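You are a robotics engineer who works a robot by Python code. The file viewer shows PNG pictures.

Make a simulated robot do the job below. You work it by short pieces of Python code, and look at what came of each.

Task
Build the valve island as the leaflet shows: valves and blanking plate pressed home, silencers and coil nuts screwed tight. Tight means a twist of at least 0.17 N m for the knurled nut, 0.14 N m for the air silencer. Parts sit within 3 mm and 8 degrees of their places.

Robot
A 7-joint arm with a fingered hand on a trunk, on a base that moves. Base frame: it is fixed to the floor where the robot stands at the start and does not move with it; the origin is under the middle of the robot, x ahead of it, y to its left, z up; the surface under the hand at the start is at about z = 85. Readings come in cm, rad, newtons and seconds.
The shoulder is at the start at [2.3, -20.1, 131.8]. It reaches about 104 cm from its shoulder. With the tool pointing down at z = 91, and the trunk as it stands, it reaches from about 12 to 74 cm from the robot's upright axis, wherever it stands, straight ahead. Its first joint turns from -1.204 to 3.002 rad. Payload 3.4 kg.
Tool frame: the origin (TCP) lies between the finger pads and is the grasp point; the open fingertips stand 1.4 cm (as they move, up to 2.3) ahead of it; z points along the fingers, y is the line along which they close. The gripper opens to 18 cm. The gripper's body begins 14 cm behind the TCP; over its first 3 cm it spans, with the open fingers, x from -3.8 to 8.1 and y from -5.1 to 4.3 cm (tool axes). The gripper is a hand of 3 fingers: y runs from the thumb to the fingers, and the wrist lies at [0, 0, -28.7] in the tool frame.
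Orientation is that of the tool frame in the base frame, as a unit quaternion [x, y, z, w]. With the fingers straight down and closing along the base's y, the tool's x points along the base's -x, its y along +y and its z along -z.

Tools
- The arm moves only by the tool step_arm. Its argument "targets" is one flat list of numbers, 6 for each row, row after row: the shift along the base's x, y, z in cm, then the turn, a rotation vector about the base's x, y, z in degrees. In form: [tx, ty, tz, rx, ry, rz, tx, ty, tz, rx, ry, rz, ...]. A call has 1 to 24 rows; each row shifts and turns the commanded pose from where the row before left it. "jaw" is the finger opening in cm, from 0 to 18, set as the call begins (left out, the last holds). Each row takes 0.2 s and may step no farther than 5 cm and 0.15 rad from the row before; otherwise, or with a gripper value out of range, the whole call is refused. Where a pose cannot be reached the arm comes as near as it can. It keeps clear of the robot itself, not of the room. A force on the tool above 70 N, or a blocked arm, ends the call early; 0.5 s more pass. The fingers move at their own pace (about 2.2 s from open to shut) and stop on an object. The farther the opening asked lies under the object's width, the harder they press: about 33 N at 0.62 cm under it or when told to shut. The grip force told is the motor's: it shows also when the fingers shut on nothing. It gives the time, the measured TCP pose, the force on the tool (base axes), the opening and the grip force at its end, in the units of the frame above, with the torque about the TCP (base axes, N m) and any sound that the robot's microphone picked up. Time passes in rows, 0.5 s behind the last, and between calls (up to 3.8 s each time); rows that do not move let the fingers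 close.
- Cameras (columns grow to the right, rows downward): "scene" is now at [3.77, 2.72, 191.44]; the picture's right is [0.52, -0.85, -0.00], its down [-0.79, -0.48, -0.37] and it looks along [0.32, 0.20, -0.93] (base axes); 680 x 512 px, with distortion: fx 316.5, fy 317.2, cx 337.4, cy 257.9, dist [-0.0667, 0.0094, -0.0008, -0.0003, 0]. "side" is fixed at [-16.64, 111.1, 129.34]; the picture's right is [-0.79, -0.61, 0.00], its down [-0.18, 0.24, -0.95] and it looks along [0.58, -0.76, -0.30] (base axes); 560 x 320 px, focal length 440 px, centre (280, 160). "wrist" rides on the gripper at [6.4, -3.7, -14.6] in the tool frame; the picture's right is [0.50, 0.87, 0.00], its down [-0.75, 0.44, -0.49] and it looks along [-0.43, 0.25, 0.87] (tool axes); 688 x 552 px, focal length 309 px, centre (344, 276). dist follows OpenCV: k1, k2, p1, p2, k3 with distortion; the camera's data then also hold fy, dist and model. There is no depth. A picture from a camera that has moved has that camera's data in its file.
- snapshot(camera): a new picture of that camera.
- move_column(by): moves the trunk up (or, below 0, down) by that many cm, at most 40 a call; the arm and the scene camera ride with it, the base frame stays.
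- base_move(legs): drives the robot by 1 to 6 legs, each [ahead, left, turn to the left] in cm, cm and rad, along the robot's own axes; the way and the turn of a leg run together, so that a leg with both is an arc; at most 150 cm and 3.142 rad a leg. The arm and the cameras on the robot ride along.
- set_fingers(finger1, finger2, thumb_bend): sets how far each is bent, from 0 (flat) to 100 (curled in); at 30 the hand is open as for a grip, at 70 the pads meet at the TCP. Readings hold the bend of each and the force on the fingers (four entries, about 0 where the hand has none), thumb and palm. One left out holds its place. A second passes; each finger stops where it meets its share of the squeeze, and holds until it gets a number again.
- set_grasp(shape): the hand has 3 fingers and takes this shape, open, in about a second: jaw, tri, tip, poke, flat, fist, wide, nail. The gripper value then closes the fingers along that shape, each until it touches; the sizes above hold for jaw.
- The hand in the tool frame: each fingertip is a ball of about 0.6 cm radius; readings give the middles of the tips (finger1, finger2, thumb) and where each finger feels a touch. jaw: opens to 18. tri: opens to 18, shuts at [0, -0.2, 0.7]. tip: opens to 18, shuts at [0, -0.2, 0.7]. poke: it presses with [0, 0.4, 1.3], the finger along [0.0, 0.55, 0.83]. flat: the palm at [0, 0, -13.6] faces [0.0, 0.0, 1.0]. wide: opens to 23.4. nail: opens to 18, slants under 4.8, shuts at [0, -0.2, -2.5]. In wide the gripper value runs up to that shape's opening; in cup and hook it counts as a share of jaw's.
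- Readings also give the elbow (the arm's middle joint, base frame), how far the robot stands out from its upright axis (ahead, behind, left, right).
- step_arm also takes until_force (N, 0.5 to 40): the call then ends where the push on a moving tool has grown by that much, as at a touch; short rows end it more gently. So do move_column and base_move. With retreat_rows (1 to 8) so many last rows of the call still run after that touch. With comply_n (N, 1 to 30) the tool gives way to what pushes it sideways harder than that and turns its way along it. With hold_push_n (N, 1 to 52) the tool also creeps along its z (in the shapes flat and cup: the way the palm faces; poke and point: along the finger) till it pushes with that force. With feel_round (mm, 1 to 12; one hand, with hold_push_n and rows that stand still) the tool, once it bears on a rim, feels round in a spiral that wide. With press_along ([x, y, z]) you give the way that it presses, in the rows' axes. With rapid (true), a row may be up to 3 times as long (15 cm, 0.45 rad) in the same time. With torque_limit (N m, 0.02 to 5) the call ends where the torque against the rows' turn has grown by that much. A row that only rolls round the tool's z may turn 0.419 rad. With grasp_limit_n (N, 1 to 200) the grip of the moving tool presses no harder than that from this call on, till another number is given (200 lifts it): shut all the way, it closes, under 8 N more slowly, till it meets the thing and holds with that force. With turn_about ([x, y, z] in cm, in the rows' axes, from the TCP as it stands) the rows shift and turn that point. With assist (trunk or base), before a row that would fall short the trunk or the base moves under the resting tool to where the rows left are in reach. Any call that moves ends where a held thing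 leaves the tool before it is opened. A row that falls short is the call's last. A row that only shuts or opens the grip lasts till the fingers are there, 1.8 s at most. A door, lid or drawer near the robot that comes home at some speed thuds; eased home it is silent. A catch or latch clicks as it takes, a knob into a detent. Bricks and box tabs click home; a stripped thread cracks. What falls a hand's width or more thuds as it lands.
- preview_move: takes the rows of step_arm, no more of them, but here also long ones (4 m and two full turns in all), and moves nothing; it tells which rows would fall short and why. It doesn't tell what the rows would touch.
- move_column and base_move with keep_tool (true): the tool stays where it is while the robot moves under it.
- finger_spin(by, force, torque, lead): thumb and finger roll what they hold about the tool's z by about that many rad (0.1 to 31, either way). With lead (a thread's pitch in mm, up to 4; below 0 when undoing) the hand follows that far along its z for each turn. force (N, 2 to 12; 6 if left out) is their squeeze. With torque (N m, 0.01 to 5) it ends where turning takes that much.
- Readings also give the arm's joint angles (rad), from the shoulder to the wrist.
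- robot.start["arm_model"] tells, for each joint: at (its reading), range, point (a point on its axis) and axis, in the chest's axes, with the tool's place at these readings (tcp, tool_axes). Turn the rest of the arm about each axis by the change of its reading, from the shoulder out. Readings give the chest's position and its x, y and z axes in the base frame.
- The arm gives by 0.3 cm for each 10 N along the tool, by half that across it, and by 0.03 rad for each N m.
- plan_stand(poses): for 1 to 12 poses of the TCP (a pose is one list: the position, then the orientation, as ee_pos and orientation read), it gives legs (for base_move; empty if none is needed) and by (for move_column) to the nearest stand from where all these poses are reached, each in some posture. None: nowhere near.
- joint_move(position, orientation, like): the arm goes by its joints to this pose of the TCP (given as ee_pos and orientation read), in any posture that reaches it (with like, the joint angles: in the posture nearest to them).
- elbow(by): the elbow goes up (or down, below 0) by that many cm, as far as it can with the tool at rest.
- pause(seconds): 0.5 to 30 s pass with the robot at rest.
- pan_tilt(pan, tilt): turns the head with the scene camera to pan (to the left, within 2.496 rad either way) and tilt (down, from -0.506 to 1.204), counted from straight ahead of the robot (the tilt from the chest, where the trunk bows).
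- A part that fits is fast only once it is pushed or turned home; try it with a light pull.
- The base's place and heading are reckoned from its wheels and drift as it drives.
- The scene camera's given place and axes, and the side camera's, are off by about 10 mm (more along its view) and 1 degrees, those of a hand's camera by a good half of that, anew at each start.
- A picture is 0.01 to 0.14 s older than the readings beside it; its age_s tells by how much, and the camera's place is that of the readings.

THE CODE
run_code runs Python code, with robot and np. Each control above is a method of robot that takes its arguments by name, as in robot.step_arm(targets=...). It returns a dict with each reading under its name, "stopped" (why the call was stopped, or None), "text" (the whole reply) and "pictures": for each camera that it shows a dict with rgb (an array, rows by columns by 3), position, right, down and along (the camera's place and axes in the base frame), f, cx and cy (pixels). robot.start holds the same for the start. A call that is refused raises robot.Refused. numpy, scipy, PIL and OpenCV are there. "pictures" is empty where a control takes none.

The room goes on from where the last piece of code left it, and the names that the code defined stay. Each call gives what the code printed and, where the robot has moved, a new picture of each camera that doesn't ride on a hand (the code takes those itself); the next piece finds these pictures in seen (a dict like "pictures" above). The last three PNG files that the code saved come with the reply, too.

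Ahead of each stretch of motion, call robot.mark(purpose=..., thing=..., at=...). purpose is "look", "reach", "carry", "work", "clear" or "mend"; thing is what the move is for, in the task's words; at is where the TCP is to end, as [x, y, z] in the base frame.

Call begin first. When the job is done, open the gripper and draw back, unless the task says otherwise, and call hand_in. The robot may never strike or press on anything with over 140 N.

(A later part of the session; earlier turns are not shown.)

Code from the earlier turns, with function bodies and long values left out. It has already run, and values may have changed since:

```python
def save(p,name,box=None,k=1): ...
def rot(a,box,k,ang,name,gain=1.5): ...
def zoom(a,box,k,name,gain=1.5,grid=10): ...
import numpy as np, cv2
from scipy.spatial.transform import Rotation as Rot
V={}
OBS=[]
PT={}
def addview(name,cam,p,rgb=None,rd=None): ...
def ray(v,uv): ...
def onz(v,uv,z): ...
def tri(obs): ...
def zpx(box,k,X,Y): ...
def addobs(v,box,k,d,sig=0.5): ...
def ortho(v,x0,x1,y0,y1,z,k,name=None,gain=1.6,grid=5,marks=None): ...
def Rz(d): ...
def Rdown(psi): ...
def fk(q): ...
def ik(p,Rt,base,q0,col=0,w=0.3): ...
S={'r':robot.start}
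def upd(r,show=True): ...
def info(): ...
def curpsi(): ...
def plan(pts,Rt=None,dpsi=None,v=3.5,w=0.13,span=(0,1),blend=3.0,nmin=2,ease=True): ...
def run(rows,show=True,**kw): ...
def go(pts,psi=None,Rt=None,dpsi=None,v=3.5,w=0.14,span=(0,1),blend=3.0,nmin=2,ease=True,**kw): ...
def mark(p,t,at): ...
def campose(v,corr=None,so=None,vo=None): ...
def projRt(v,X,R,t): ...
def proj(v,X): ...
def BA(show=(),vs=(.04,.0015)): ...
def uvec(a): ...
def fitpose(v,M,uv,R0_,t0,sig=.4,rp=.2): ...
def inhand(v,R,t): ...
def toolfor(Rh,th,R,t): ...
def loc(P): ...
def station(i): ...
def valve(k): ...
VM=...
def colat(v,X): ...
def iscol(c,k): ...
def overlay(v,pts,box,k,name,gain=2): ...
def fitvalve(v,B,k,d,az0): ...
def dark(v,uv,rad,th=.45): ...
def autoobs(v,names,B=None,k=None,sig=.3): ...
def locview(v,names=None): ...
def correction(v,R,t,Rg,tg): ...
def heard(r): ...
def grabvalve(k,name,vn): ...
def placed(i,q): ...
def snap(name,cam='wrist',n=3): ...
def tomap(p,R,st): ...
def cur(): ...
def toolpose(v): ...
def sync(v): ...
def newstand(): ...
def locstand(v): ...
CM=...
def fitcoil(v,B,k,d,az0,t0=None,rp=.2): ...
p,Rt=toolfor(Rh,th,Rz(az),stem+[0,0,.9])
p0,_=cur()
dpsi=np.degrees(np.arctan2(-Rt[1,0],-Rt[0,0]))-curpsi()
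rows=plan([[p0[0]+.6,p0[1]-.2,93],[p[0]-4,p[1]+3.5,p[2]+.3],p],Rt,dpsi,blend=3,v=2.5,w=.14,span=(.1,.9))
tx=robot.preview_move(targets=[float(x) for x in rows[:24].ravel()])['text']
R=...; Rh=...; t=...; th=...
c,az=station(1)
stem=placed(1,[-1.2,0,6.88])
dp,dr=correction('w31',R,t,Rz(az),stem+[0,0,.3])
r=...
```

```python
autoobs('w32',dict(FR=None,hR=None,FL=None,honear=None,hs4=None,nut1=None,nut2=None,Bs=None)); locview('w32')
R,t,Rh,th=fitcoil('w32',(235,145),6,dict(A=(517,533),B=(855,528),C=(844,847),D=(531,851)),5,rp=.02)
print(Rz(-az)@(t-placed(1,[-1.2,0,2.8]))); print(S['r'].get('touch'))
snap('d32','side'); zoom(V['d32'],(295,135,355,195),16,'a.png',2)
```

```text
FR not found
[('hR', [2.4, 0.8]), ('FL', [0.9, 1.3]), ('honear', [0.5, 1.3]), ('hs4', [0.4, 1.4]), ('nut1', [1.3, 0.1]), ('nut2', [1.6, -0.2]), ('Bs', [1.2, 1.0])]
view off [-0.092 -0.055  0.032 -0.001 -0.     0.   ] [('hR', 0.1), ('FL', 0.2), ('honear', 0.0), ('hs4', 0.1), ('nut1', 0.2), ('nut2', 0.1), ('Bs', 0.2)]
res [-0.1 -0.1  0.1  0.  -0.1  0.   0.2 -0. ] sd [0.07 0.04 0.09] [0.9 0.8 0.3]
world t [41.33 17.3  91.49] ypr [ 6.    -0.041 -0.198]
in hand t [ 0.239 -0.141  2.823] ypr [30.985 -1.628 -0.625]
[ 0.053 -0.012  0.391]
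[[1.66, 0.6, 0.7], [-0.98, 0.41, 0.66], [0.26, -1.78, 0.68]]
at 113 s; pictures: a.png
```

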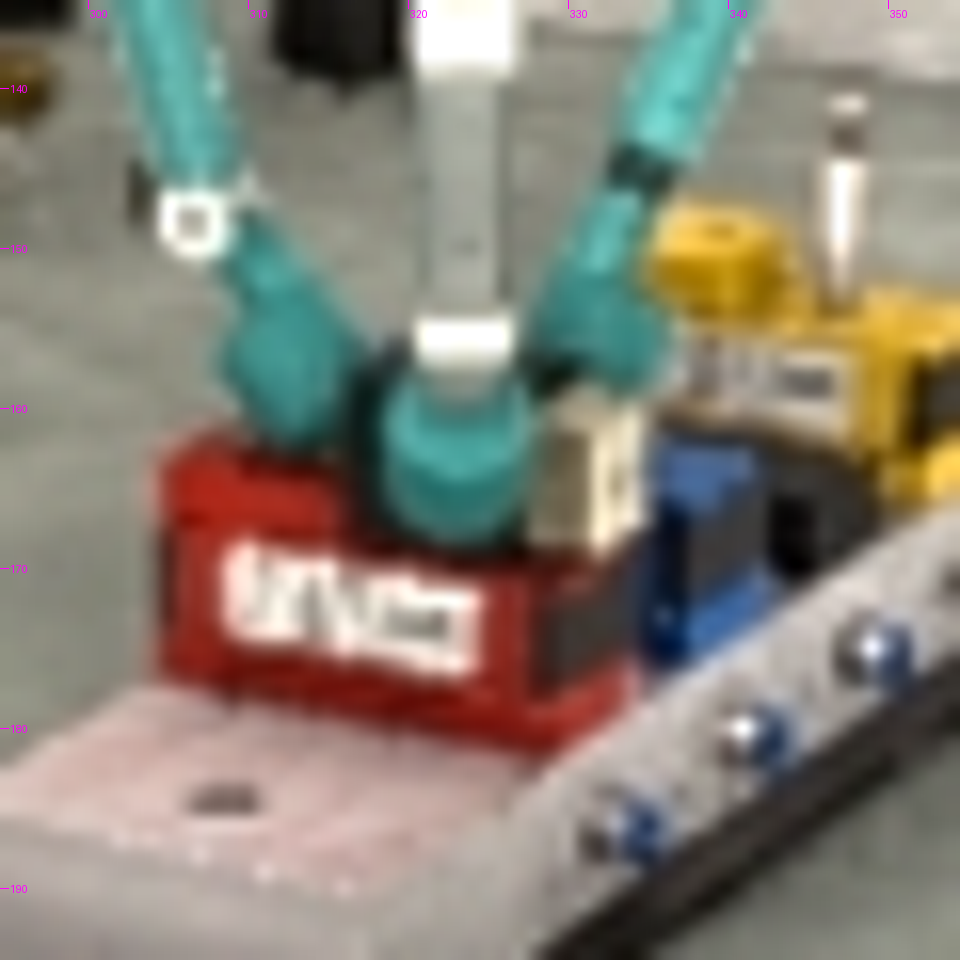

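```python
r=run([[0,0,-0.12,0,0,0]]*6,until_force=8); print(heard(r)); info(); print(r.get('touch'))
snap('w33'); zoom(V['w33'],(235,145,455,365),6,'b.png',2.5)
```

```text
t 114.7 pos [41.65, 17.2, 94.47] psi -24.96 z [-0.028  0.004 -1.   ] F [-1.8, 0.7, 2.1] M [0.01, 0.06, 0.03] gap 2.75 gf 7.9 stopped stopped in row 6: the force on the tool changed by as much as was asked; the commanded pose now lies on the row's line, as far along as the tool got
[]
q [1.124, 0.775, -1.33, 2.241, 1.29, -1.703, 0.274] elbow [26.7, -15.89, 119.68] base [-2.29, 29.38, 0.001] out [51.0, 27.5, 26.0, 52.7] trunk [-42.7, 11.5]
tips [[1.84, 1.05, 0.7], [-1.35, 0.71, 0.71], [0.01, -2.02, 0.72]] ff [9.4, 2.9, 0.1, 0.0, 8.9, 0.0] bend [63.0, 66.0, 63.0]
[[1.66, 0.59, 0.81], [-0.89, 0.51, 0.67], [0.11, -1.69, 0.69]]
at 115 s; pictures: scene, side, b.png
```

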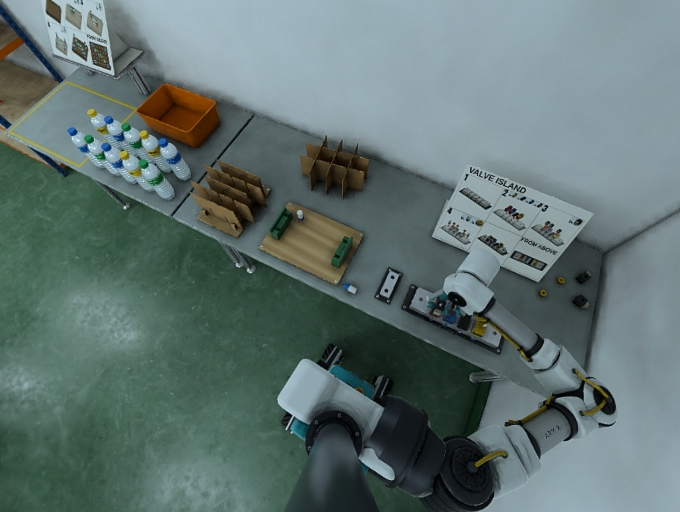

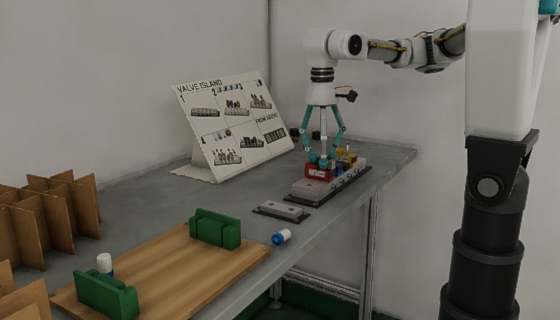

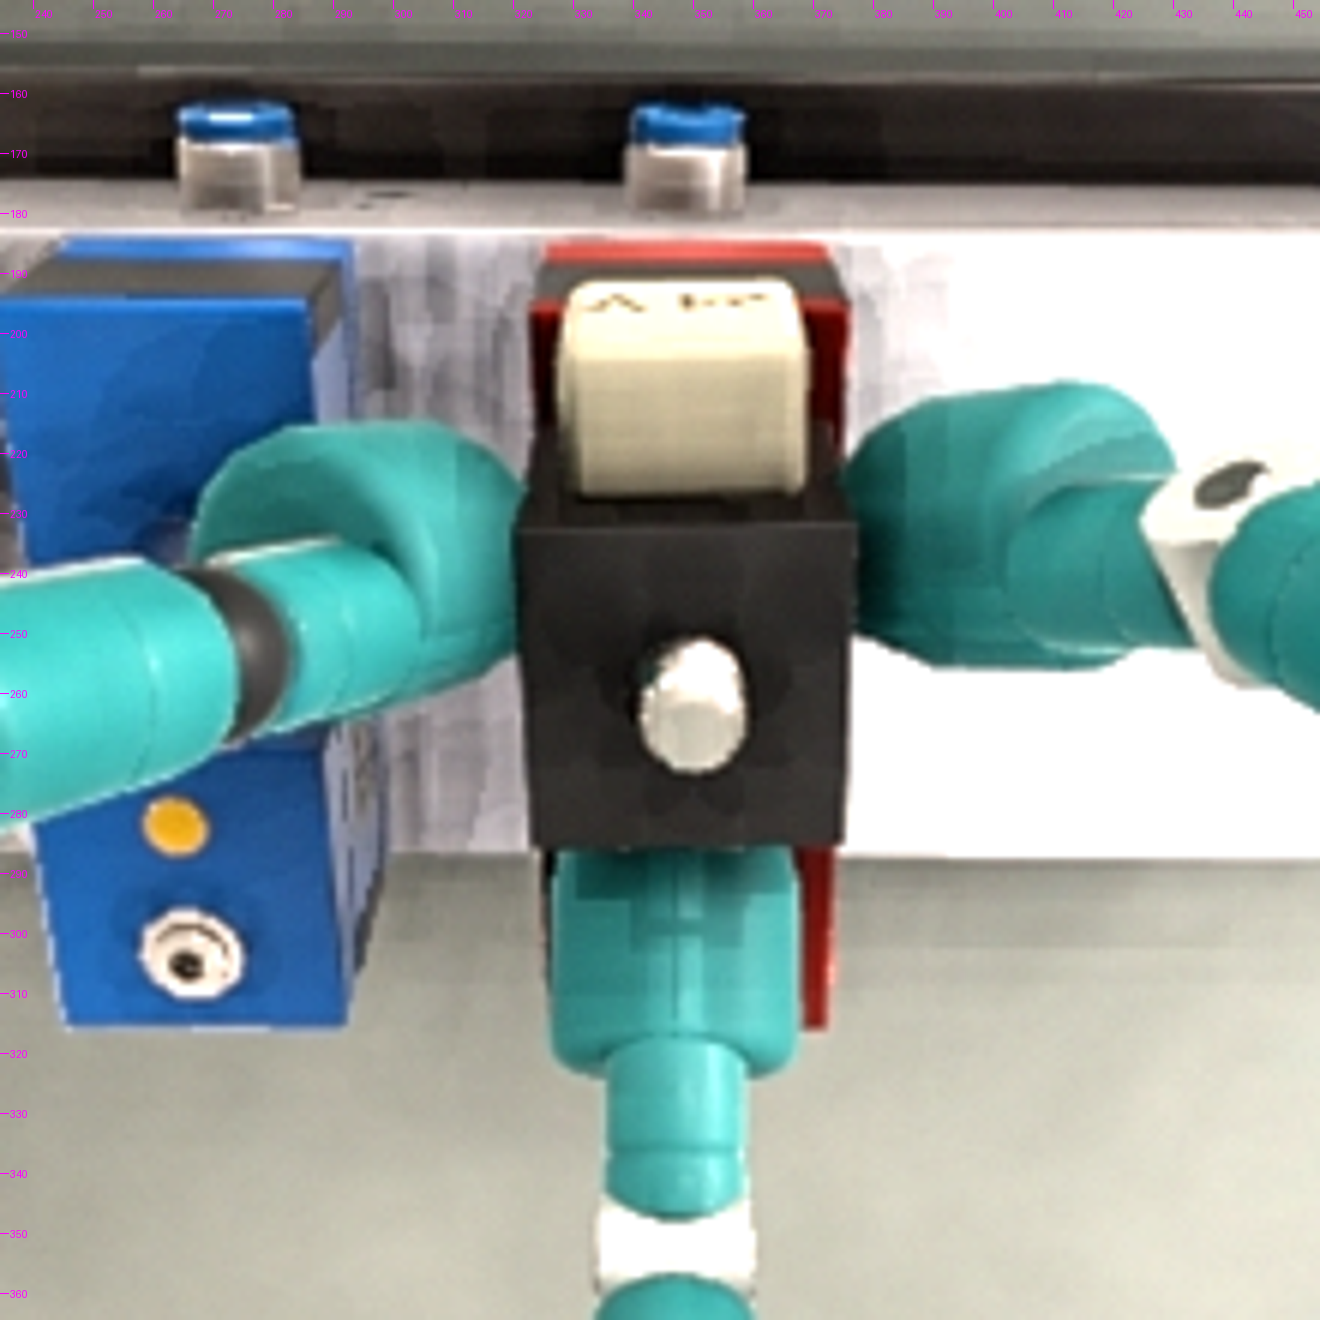

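```python
p,_=cur()
mark('clear','coil',[p[0],p[1],100])
run([[0,0,0.1,0,0,0],[0]*6],jaw=4.4)
go([[p[0],p[1],99.5]],v=2,jaw=5.6)
snap('w34')
c2=PT['coil2']; mark('reach','coil',[c2[0],c2[1],87.8])
r=upd(robot.base_move(legs=[[11,0,0]])); newstand(); info()
ps=-90
rows=plan([[63,-12,99.5],[c2[0]-.3,c2[1]+.8,96],[c2[0]-.2,c2[1]+.5,93]],Rdown(ps),ps-curpsi(),blend=6,w=.145,span=(0,.7))
tx=robot.preview_move(targets=[float(x) for x in rows[:24].ravel()])['text']; print(len(rows),tx)
if 'every row' in tx:
    r=run(rows); info()
    snap('w35'); save(V['w35'],'a.png',k=2); zoom(V['w35'],(275,165,415,305),8,'b.png',2.5)
zoom(V['w34'],(255,145,435,325),6,'c.png',2.5)
```

```text
t 115.7 pos [41.7, 17.21, 94.23] psi -24.85 z [-0.024  0.001 -1.   ] F [0.2, -0.2, -0.5] M [-0.05, -0.02, -0.01] gap 4.27 gf 0.0 stopped None
t 117.2 pos [41.8, 17.11, 99.54] psi -24.96 z [-0.027  0.006 -1.   ] F [0.0, -0.6, -0.3] M [0.02, -0.01, 0.0] gap 5.56 gf 0.1 stopped None
t 118.7 pos [52.88, 17.16, 99.62] psi -24.83 z [-0.028  0.004 -1.   ] F [0.1, 0.2, 0.1] M [0.01, -0.01, -0.03] gap 5.56 gf 0.0 stopped None
q [1.201, 0.777, -1.26, 2.276, 1.414, -1.777, 0.309] elbow [39.18, -15.77, 122.14] base [8.66, 29.14, -0.002] out [52.0, 28.7, 25.9, 53.0] trunk [-42.7, 11.5]
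tips [[2.9, 1.68, 0.78], [-2.94, 1.67, 0.67], [-0.04, -3.36, 0.71]] ff [0.0, 0.0, 0.1, 0.0, 0.0, 0.0] bend [58.0, 58.0, 57.0]
17 every row is in reach
fingertips at the last pose, as now bent (base frame): [[73.5, -23.8, 92.3], [73.5, -29.7, 92.3], [68.4, -26.7, 92.3]]
t 123.4 pos [71.87, -26.77, 92.84] psi -90.00 z [-0.001 -0.004 -1.   ] F [0.0, -0.1, -0.1] M [0.01, -0.04, -0.04] gap 5.56 gf 0.0 stopped None
q [1.204, 0.934, -1.18, 1.086, 1.328, -1.545, 0.112] elbow [35.16, -20.22, 123.84] base [8.64, 29.13, -0.002] out [67.4, 28.8, 25.9, 63.0] trunk [-42.7, 11.5]
tips [[2.9, 1.68, 0.78], [-2.94, 1.67, 0.67], [-0.04, -3.36, 0.71]] ff [0.0, 0.0, 0.0, 0.0, 0.1, 0.1] bend [58.0, 58.0, 57.0]
at 123 s; pictures: scene, side, a.png, b.png, c.png
```

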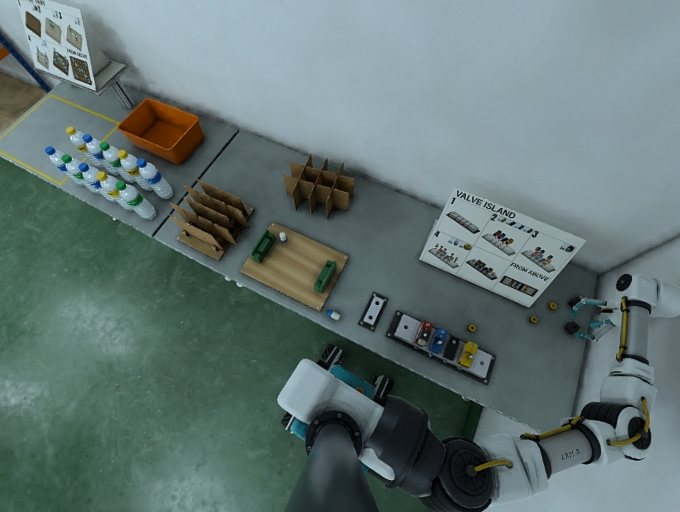

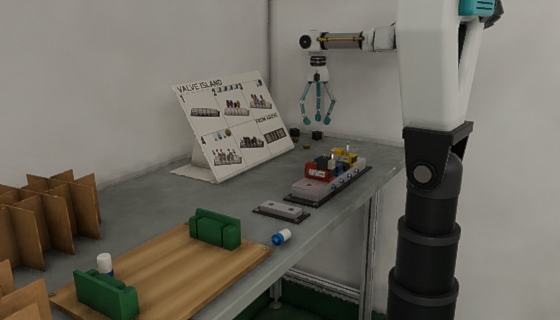

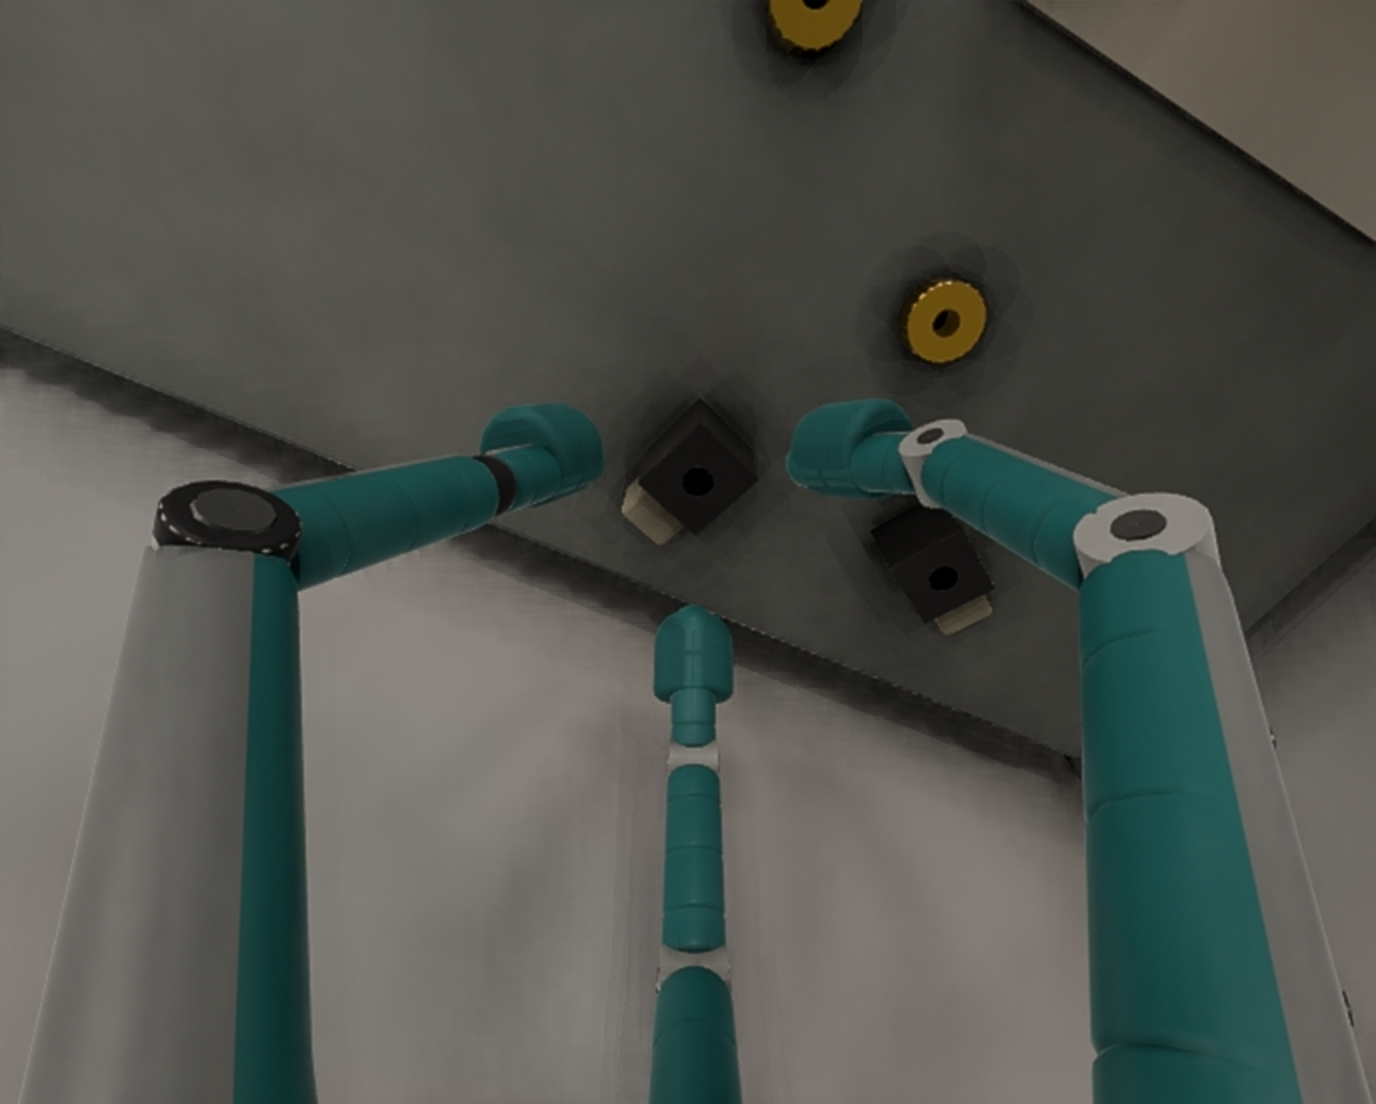

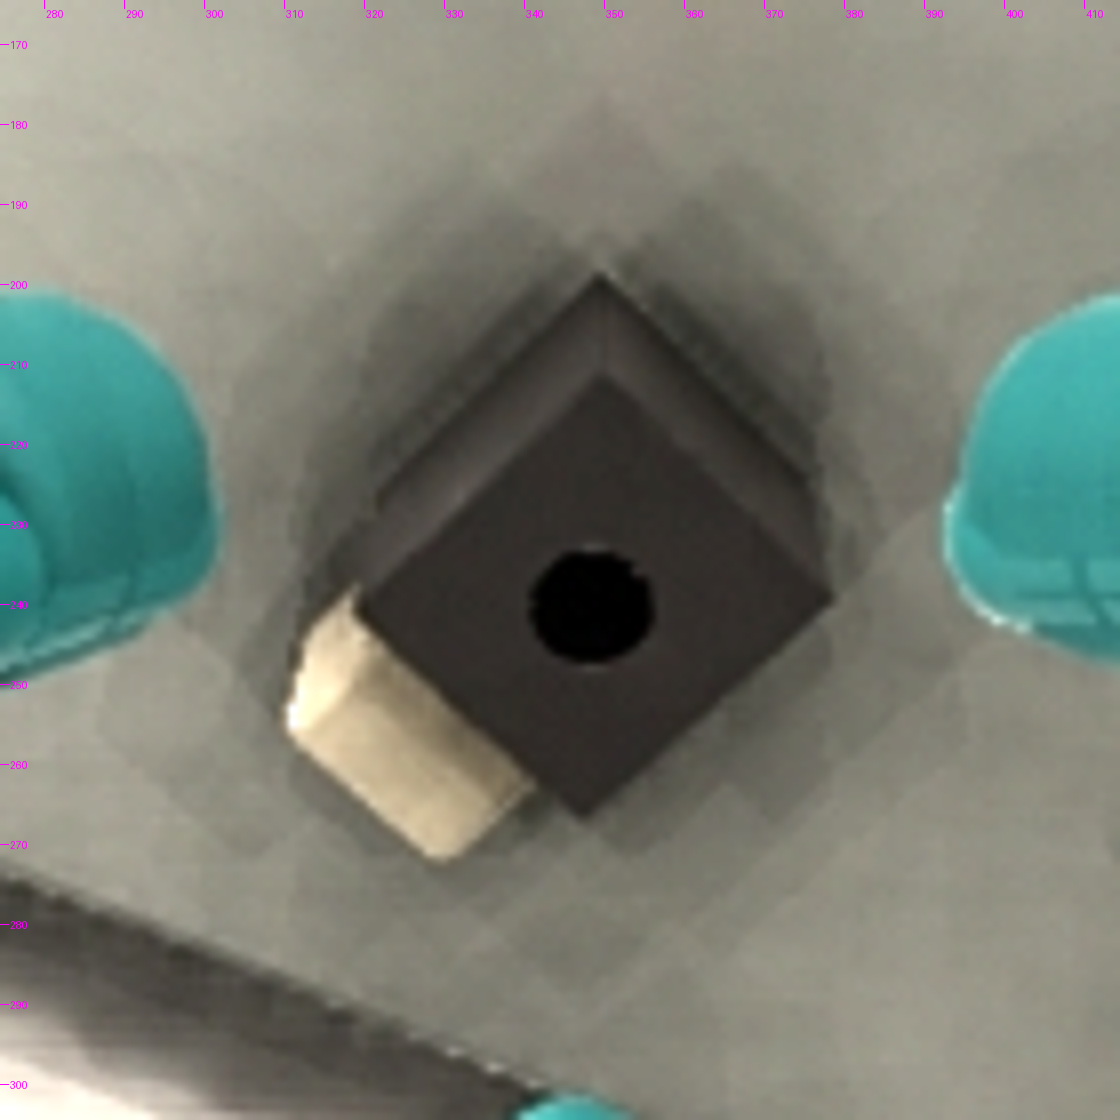

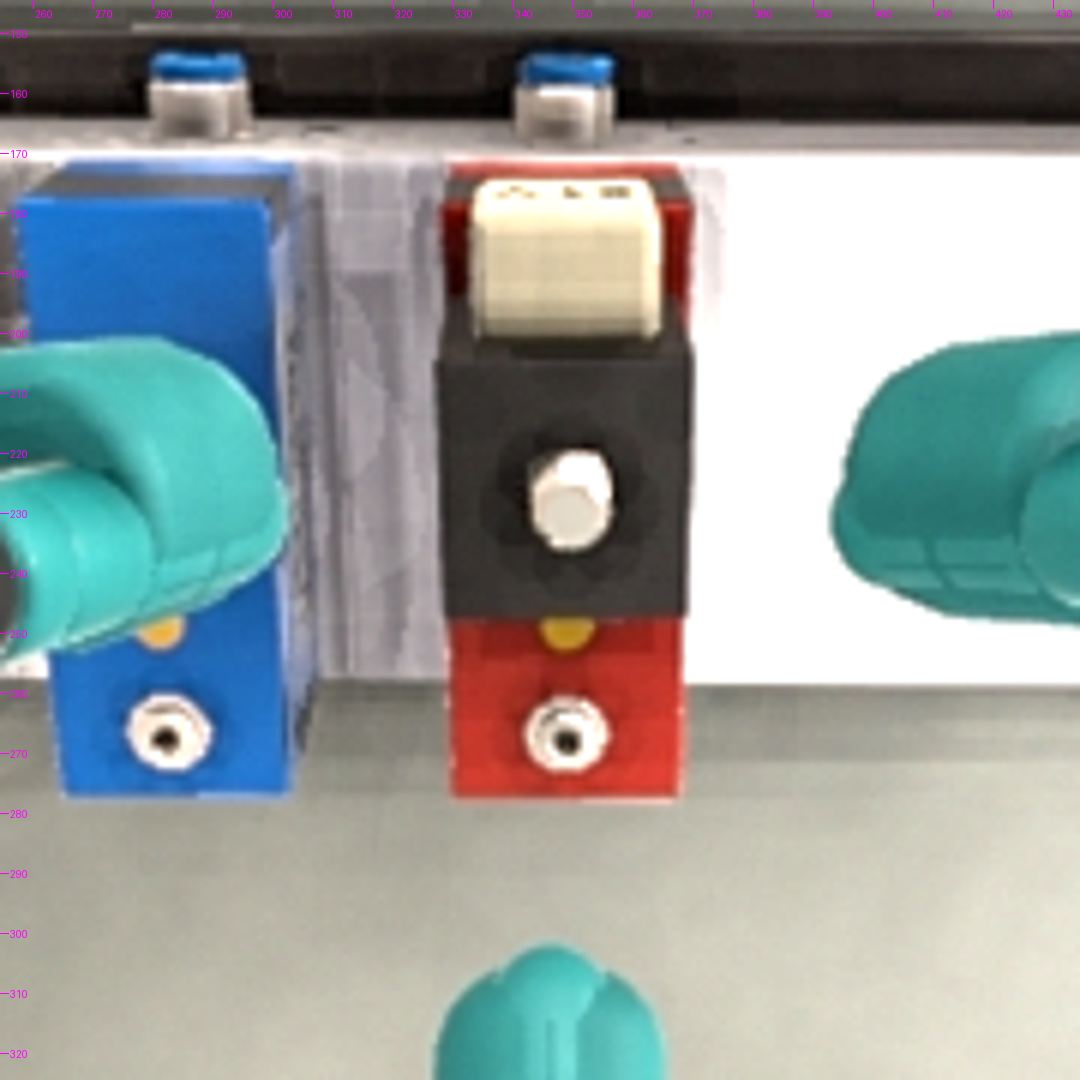

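```python
zoom(V['w35'],(425,240,510,325),12,'a.png',3.5)
addobs('w35',(275,165),8,dict(coil2=(592,607)),.3); addobs('w35',(0,0),2,dict(nut3=(946,322),coil3=(943,579)),.5)
OBS[:]=[o for o in OBS if not(o[0]=='w17' and o[1]=='coil3')]
PT['coil3']=onz('s2',zpx((530,275),14,856,275),87.77)
locstand('w35')
R,t,Rh,th=fitcoil('w35',(275,165),8,dict(h=(592,607),A=(584,820),B=(356,606),C=(602,369),D=(836,599),Cb=(600,270)),70,t0=PT['coil2']-[0,0,2.87],rp=.01)
print(onz('w35',zpx((275,165),8,592,607),87.77))
```

```text
stand off [-0.084 -0.11  -0.001] view [-0.004 -0.002 -0.019  0.     0.     0.   ] [('coil2', 0.1), ('nut3', 0.4), ('coil3', 0.7)]
res [ 0.3 -0.5 -0.2 -0.2 -0.5  0.7  0.3  0.  -0.1 -0.2  0.3  0.2] sd [0.03 0.04 0.12] [0.4 0.4 0.4]
world t [ 72.098 -27.208  84.837] ypr [75.078 -0.07   0.105]
in hand t [-0.491  0.356  7.942] ypr [165.197  -0.263  -0.013]
[ 72.091 -27.228  87.77 ]
at 123 s; pictures: a.png
```

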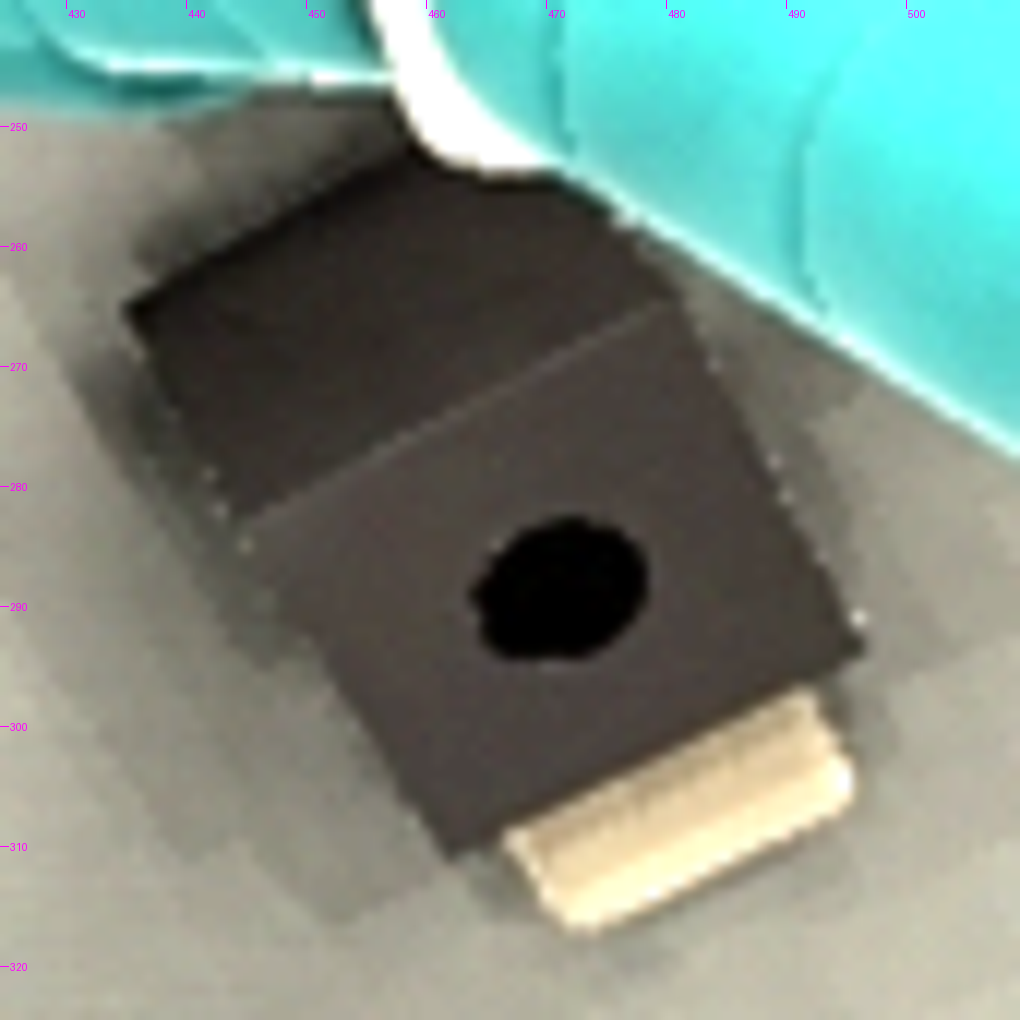

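```python
R3,t3,_,_=fitcoil('w35',(425,240),12,dict(h=(560,589),A=(868,650),B=(448,862),C=(232,528),D=(680,296),Cb=(125,308)),150,t0=PT['coil3']-[0,0,2.87],rp=.01)
c3az=Rot.from_matrix(R3).as_euler('ZYX',degrees=True)[0]; PT['coil3']=onz('w35',zpx((425,240),12,560,589),87.77); print(PT['coil3'],c3az)
def grabcoil(c,az,psi,vn,dest):
    go([[c[0],c[1],87.72]],psi=psi,v=1.8,jaw=5.2)
    snap(vn+'a'); a=colat(vn+'a',[c[0],c[1],87.77]); b=colat(vn+'a',np.array([c[0],c[1],87.45])+Rz(az)@np.array([-2.3,0,0])); print(a,b)
    if a.max()<12:
        r=run([[0]*6]*4,jaw=0,grasp_limit_n=8); info(); print(r.get('touch'))
        if r['grasp_force']>5 and 2<r['finger_gap']<3.5:
            mark('carry','coil',dest); p,_=cur(); go([p+[-.5,1,4.5]],v=1.8); info()
    snap(vn); zoom(V[vn],(255,165,435,345),7,'b.png',3)
sync('w35'); grabcoil([72.09,-27.23],75.1,-74.9,'w36',placed(2,[-1.2,0,5.9]))
```

```text
res [-0.3  0.   0.2  0.3  0.1 -0.   0.6 -0.1 -0.3 -0.1 -0.2 -0.1] sd [0.09 0.04 0.12] [0.4 0.4 0.4]
world t [ 81.587 -25.978  84.905] ypr [155.048  -0.035  -0.163]
in hand t [0.759 9.842 7.843] ypr [-114.833    0.047   -0.373]
[ 81.607 -25.976  87.77 ] 155.04770234533305
t 124.9 pos [71.9, -27.37, 87.84] psi -74.63 z [-0.003  0.002 -1.   ] F [0.8, -0.1, 0.0] M [-0.01, 0.01, -0.03] gap 5.19 gf 0.0 stopped None
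[0.    0.    0.333] [62.111 56.889 45.111]
t 127.0 pos [71.92, -27.35, 87.82] psi -74.63 z [-0.003  0.002 -1.   ] F [-0.5, 0.5, -0.3] M [-0.03, 0.01, -0.01] gap 2.98 gf 7.4 stopped None
q [1.152, 0.883, -1.196, 0.97, 1.325, -1.45, -0.215] elbow [36.22, -18.96, 121.93] base [8.64, 29.13, -0.002] out [68.8, 28.8, 25.9, 62.1] trunk [-42.7, 11.5]
tips [[1.65, 0.9, 0.71], [-1.91, 1.29, 0.67], [0.03, -1.87, 0.58]] ff [5.2, 7.0, 0.0, 0.0, 7.2, 0.0] bend [65.0, 63.0, 64.0]
[[1.09, 0.64, 0.68], [-1.67, 0.85, 0.69], [-0.16, -1.56, 0.66]]
t 128.5 pos [71.57, -26.33, 92.41] psi -74.63 z [-0.003  0.002 -1.   ] F [0.9, -0.1, -0.5] M [-0.03, -0.02, 0.02] gap 3.03 gf 8.0 stopped None
q [1.185, 0.942, -1.166, 1.112, 1.326, -1.538, -0.143] elbow [34.6, -20.59, 123.54] base [8.64, 29.13, -0.002] out [68.3, 28.8, 25.9, 61.1] trunk [-42.7, 11.5]
tips [[1.51, 0.92, 0.58], [-1.98, 1.13, 0.69], [0.03, -1.87, 0.58]] ff [4.4, 7.0, 0.0, 0.0, 7.3, 0.0] bend [65.0, 63.0, 63.0]
at 129 s; pictures: scene, side, b.png
```

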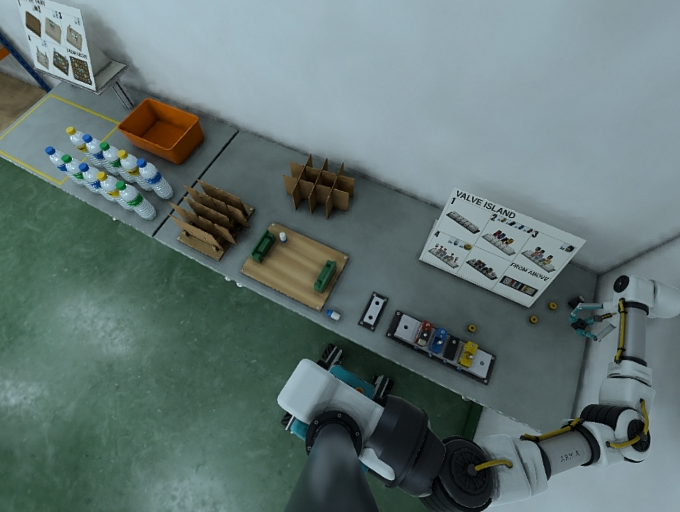

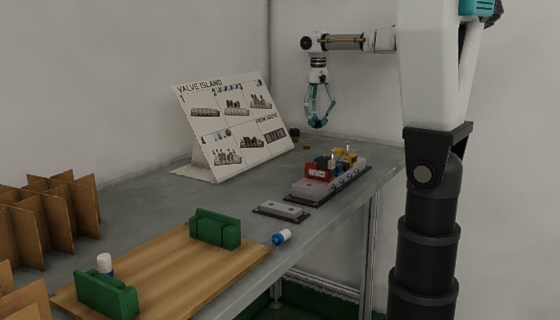

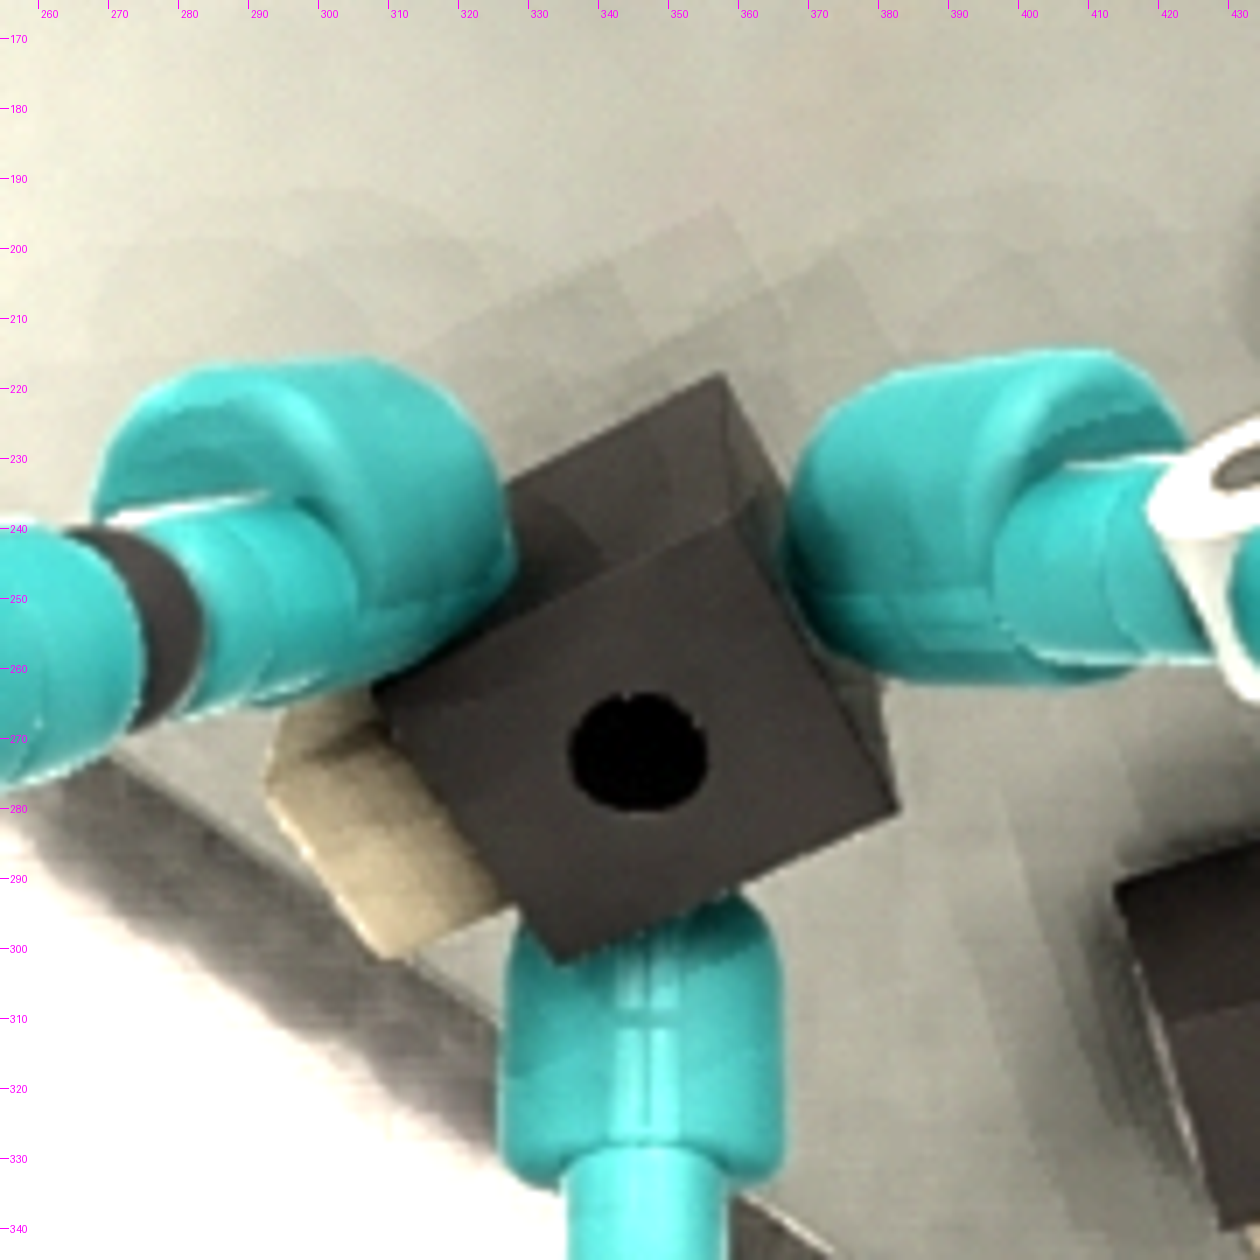

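```python
R,t,Rh,th=fitcoil('w36',(255,165),7,dict(h=(638,753),A=(556,967),B=(385,703),C=(731,521),D=(902,810),Cb=(722,371)),75)
def carrycoil(i,back,vn,via):
    c,az=station(i); stem=placed(i,[-1.2,0,6.88])
    p,Rt=toolfor(Rh,th,Rz(az),stem+[0,0,1.2]); print(p)
    p0,_=cur(); dpsi=np.degrees(np.arctan2(-Rt[1,0],-Rt[0,0]))-curpsi()
    rows=plan(via+[p+[back[0],back[1],0]],Rt,dpsi,blend=6,v=3.2,w=.145,span=(.08,1))
    tx=robot.preview_move(targets=[float(x) for x in rows[:24].ravel()])['text']; print(len(rows),dpsi,tx)
    if 'every row' in tx:
        r=run(rows); info()
        if not r['stopped']:
            upd(robot.base_move(legs=[[-back[0],-back[1],0]])); newstand(); info()
            snap(vn); save(V[vn],'a.png',k=2); zoom(V[vn],(255,165,435,345),7,'b.png',2.5)
carrycoil(2,(11,0),'w37',[[66,-18,99]])
```

```text
res [ 0.8  0.4  0.8 -0.5 -1.3 -0.5  0.2  0.1 -0.3  0.3 -0.3  0.3] sd [0.04 0.03 0.07] [0.5 0.6 0.4]
world t [ 71.705 -26.532  89.465] ypr [74.547 -1.261  2.199]
in hand t [-0.272  0.04   2.951] ypr [149.196  -1.049   2.198]
[41.95  12.635 99.317]
16 -69.56850758173057 every row is in reach
fingertips at the last pose, as now bent (base frame): [[54.9, 12.9, 98.7], [52.1, 10.7, 98.7], [52.0, 14.3, 98.7]]
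t 132.8 pos [52.92, 12.65, 99.49] psi -144.13 z [-0.015 -0.037 -0.999] F [-0.1, 0.0, -0.3] M [0.01, -0.01, 0.01] gap 2.81 gf 8.0 stopped None
q [1.182, 0.86, -1.237, 2.299, 1.4, -1.803, 2.327] elbow [37.02, -18.38, 122.38] base [8.64, 29.13, -0.002] out [51.1, 28.8, 25.9, 55.5] trunk [-42.7, 11.5]
tips [[1.44, 0.78, 0.71], [-1.91, 1.05, 0.63], [0.03, -1.89, 0.71]] ff [2.7, 7.4, 0.1, 0.0, 7.9, 0.0] bend [65.0, 63.0, 64.0]
t 134.3 pos [42.15, 12.69, 99.33] psi -144.14 z [-0.014 -0.042 -0.999] F [0.5, -0.4, 0.1] M [-0.04, -0.04, -0.02] gap 2.81 gf 8.4 stopped None
q [1.182, 0.859, -1.241, 2.3, 1.396, -1.806, 2.328] elbow [26.39, -17.91, 122.13] base [-1.71, 28.8, -0.003] out [51.0, 27.6, 26.0, 55.4] trunk [-42.5, 11.7]
tips [[1.44, 0.78, 0.71], [-1.91, 1.05, 0.63], [0.03, -1.89, 0.71]] ff [2.7, 7.5, 0.0, 0.1, 8.1, 0.1] bend [65.0, 63.0, 64.0]
at 134 s; pictures: scene, side, a.png, b.png
```

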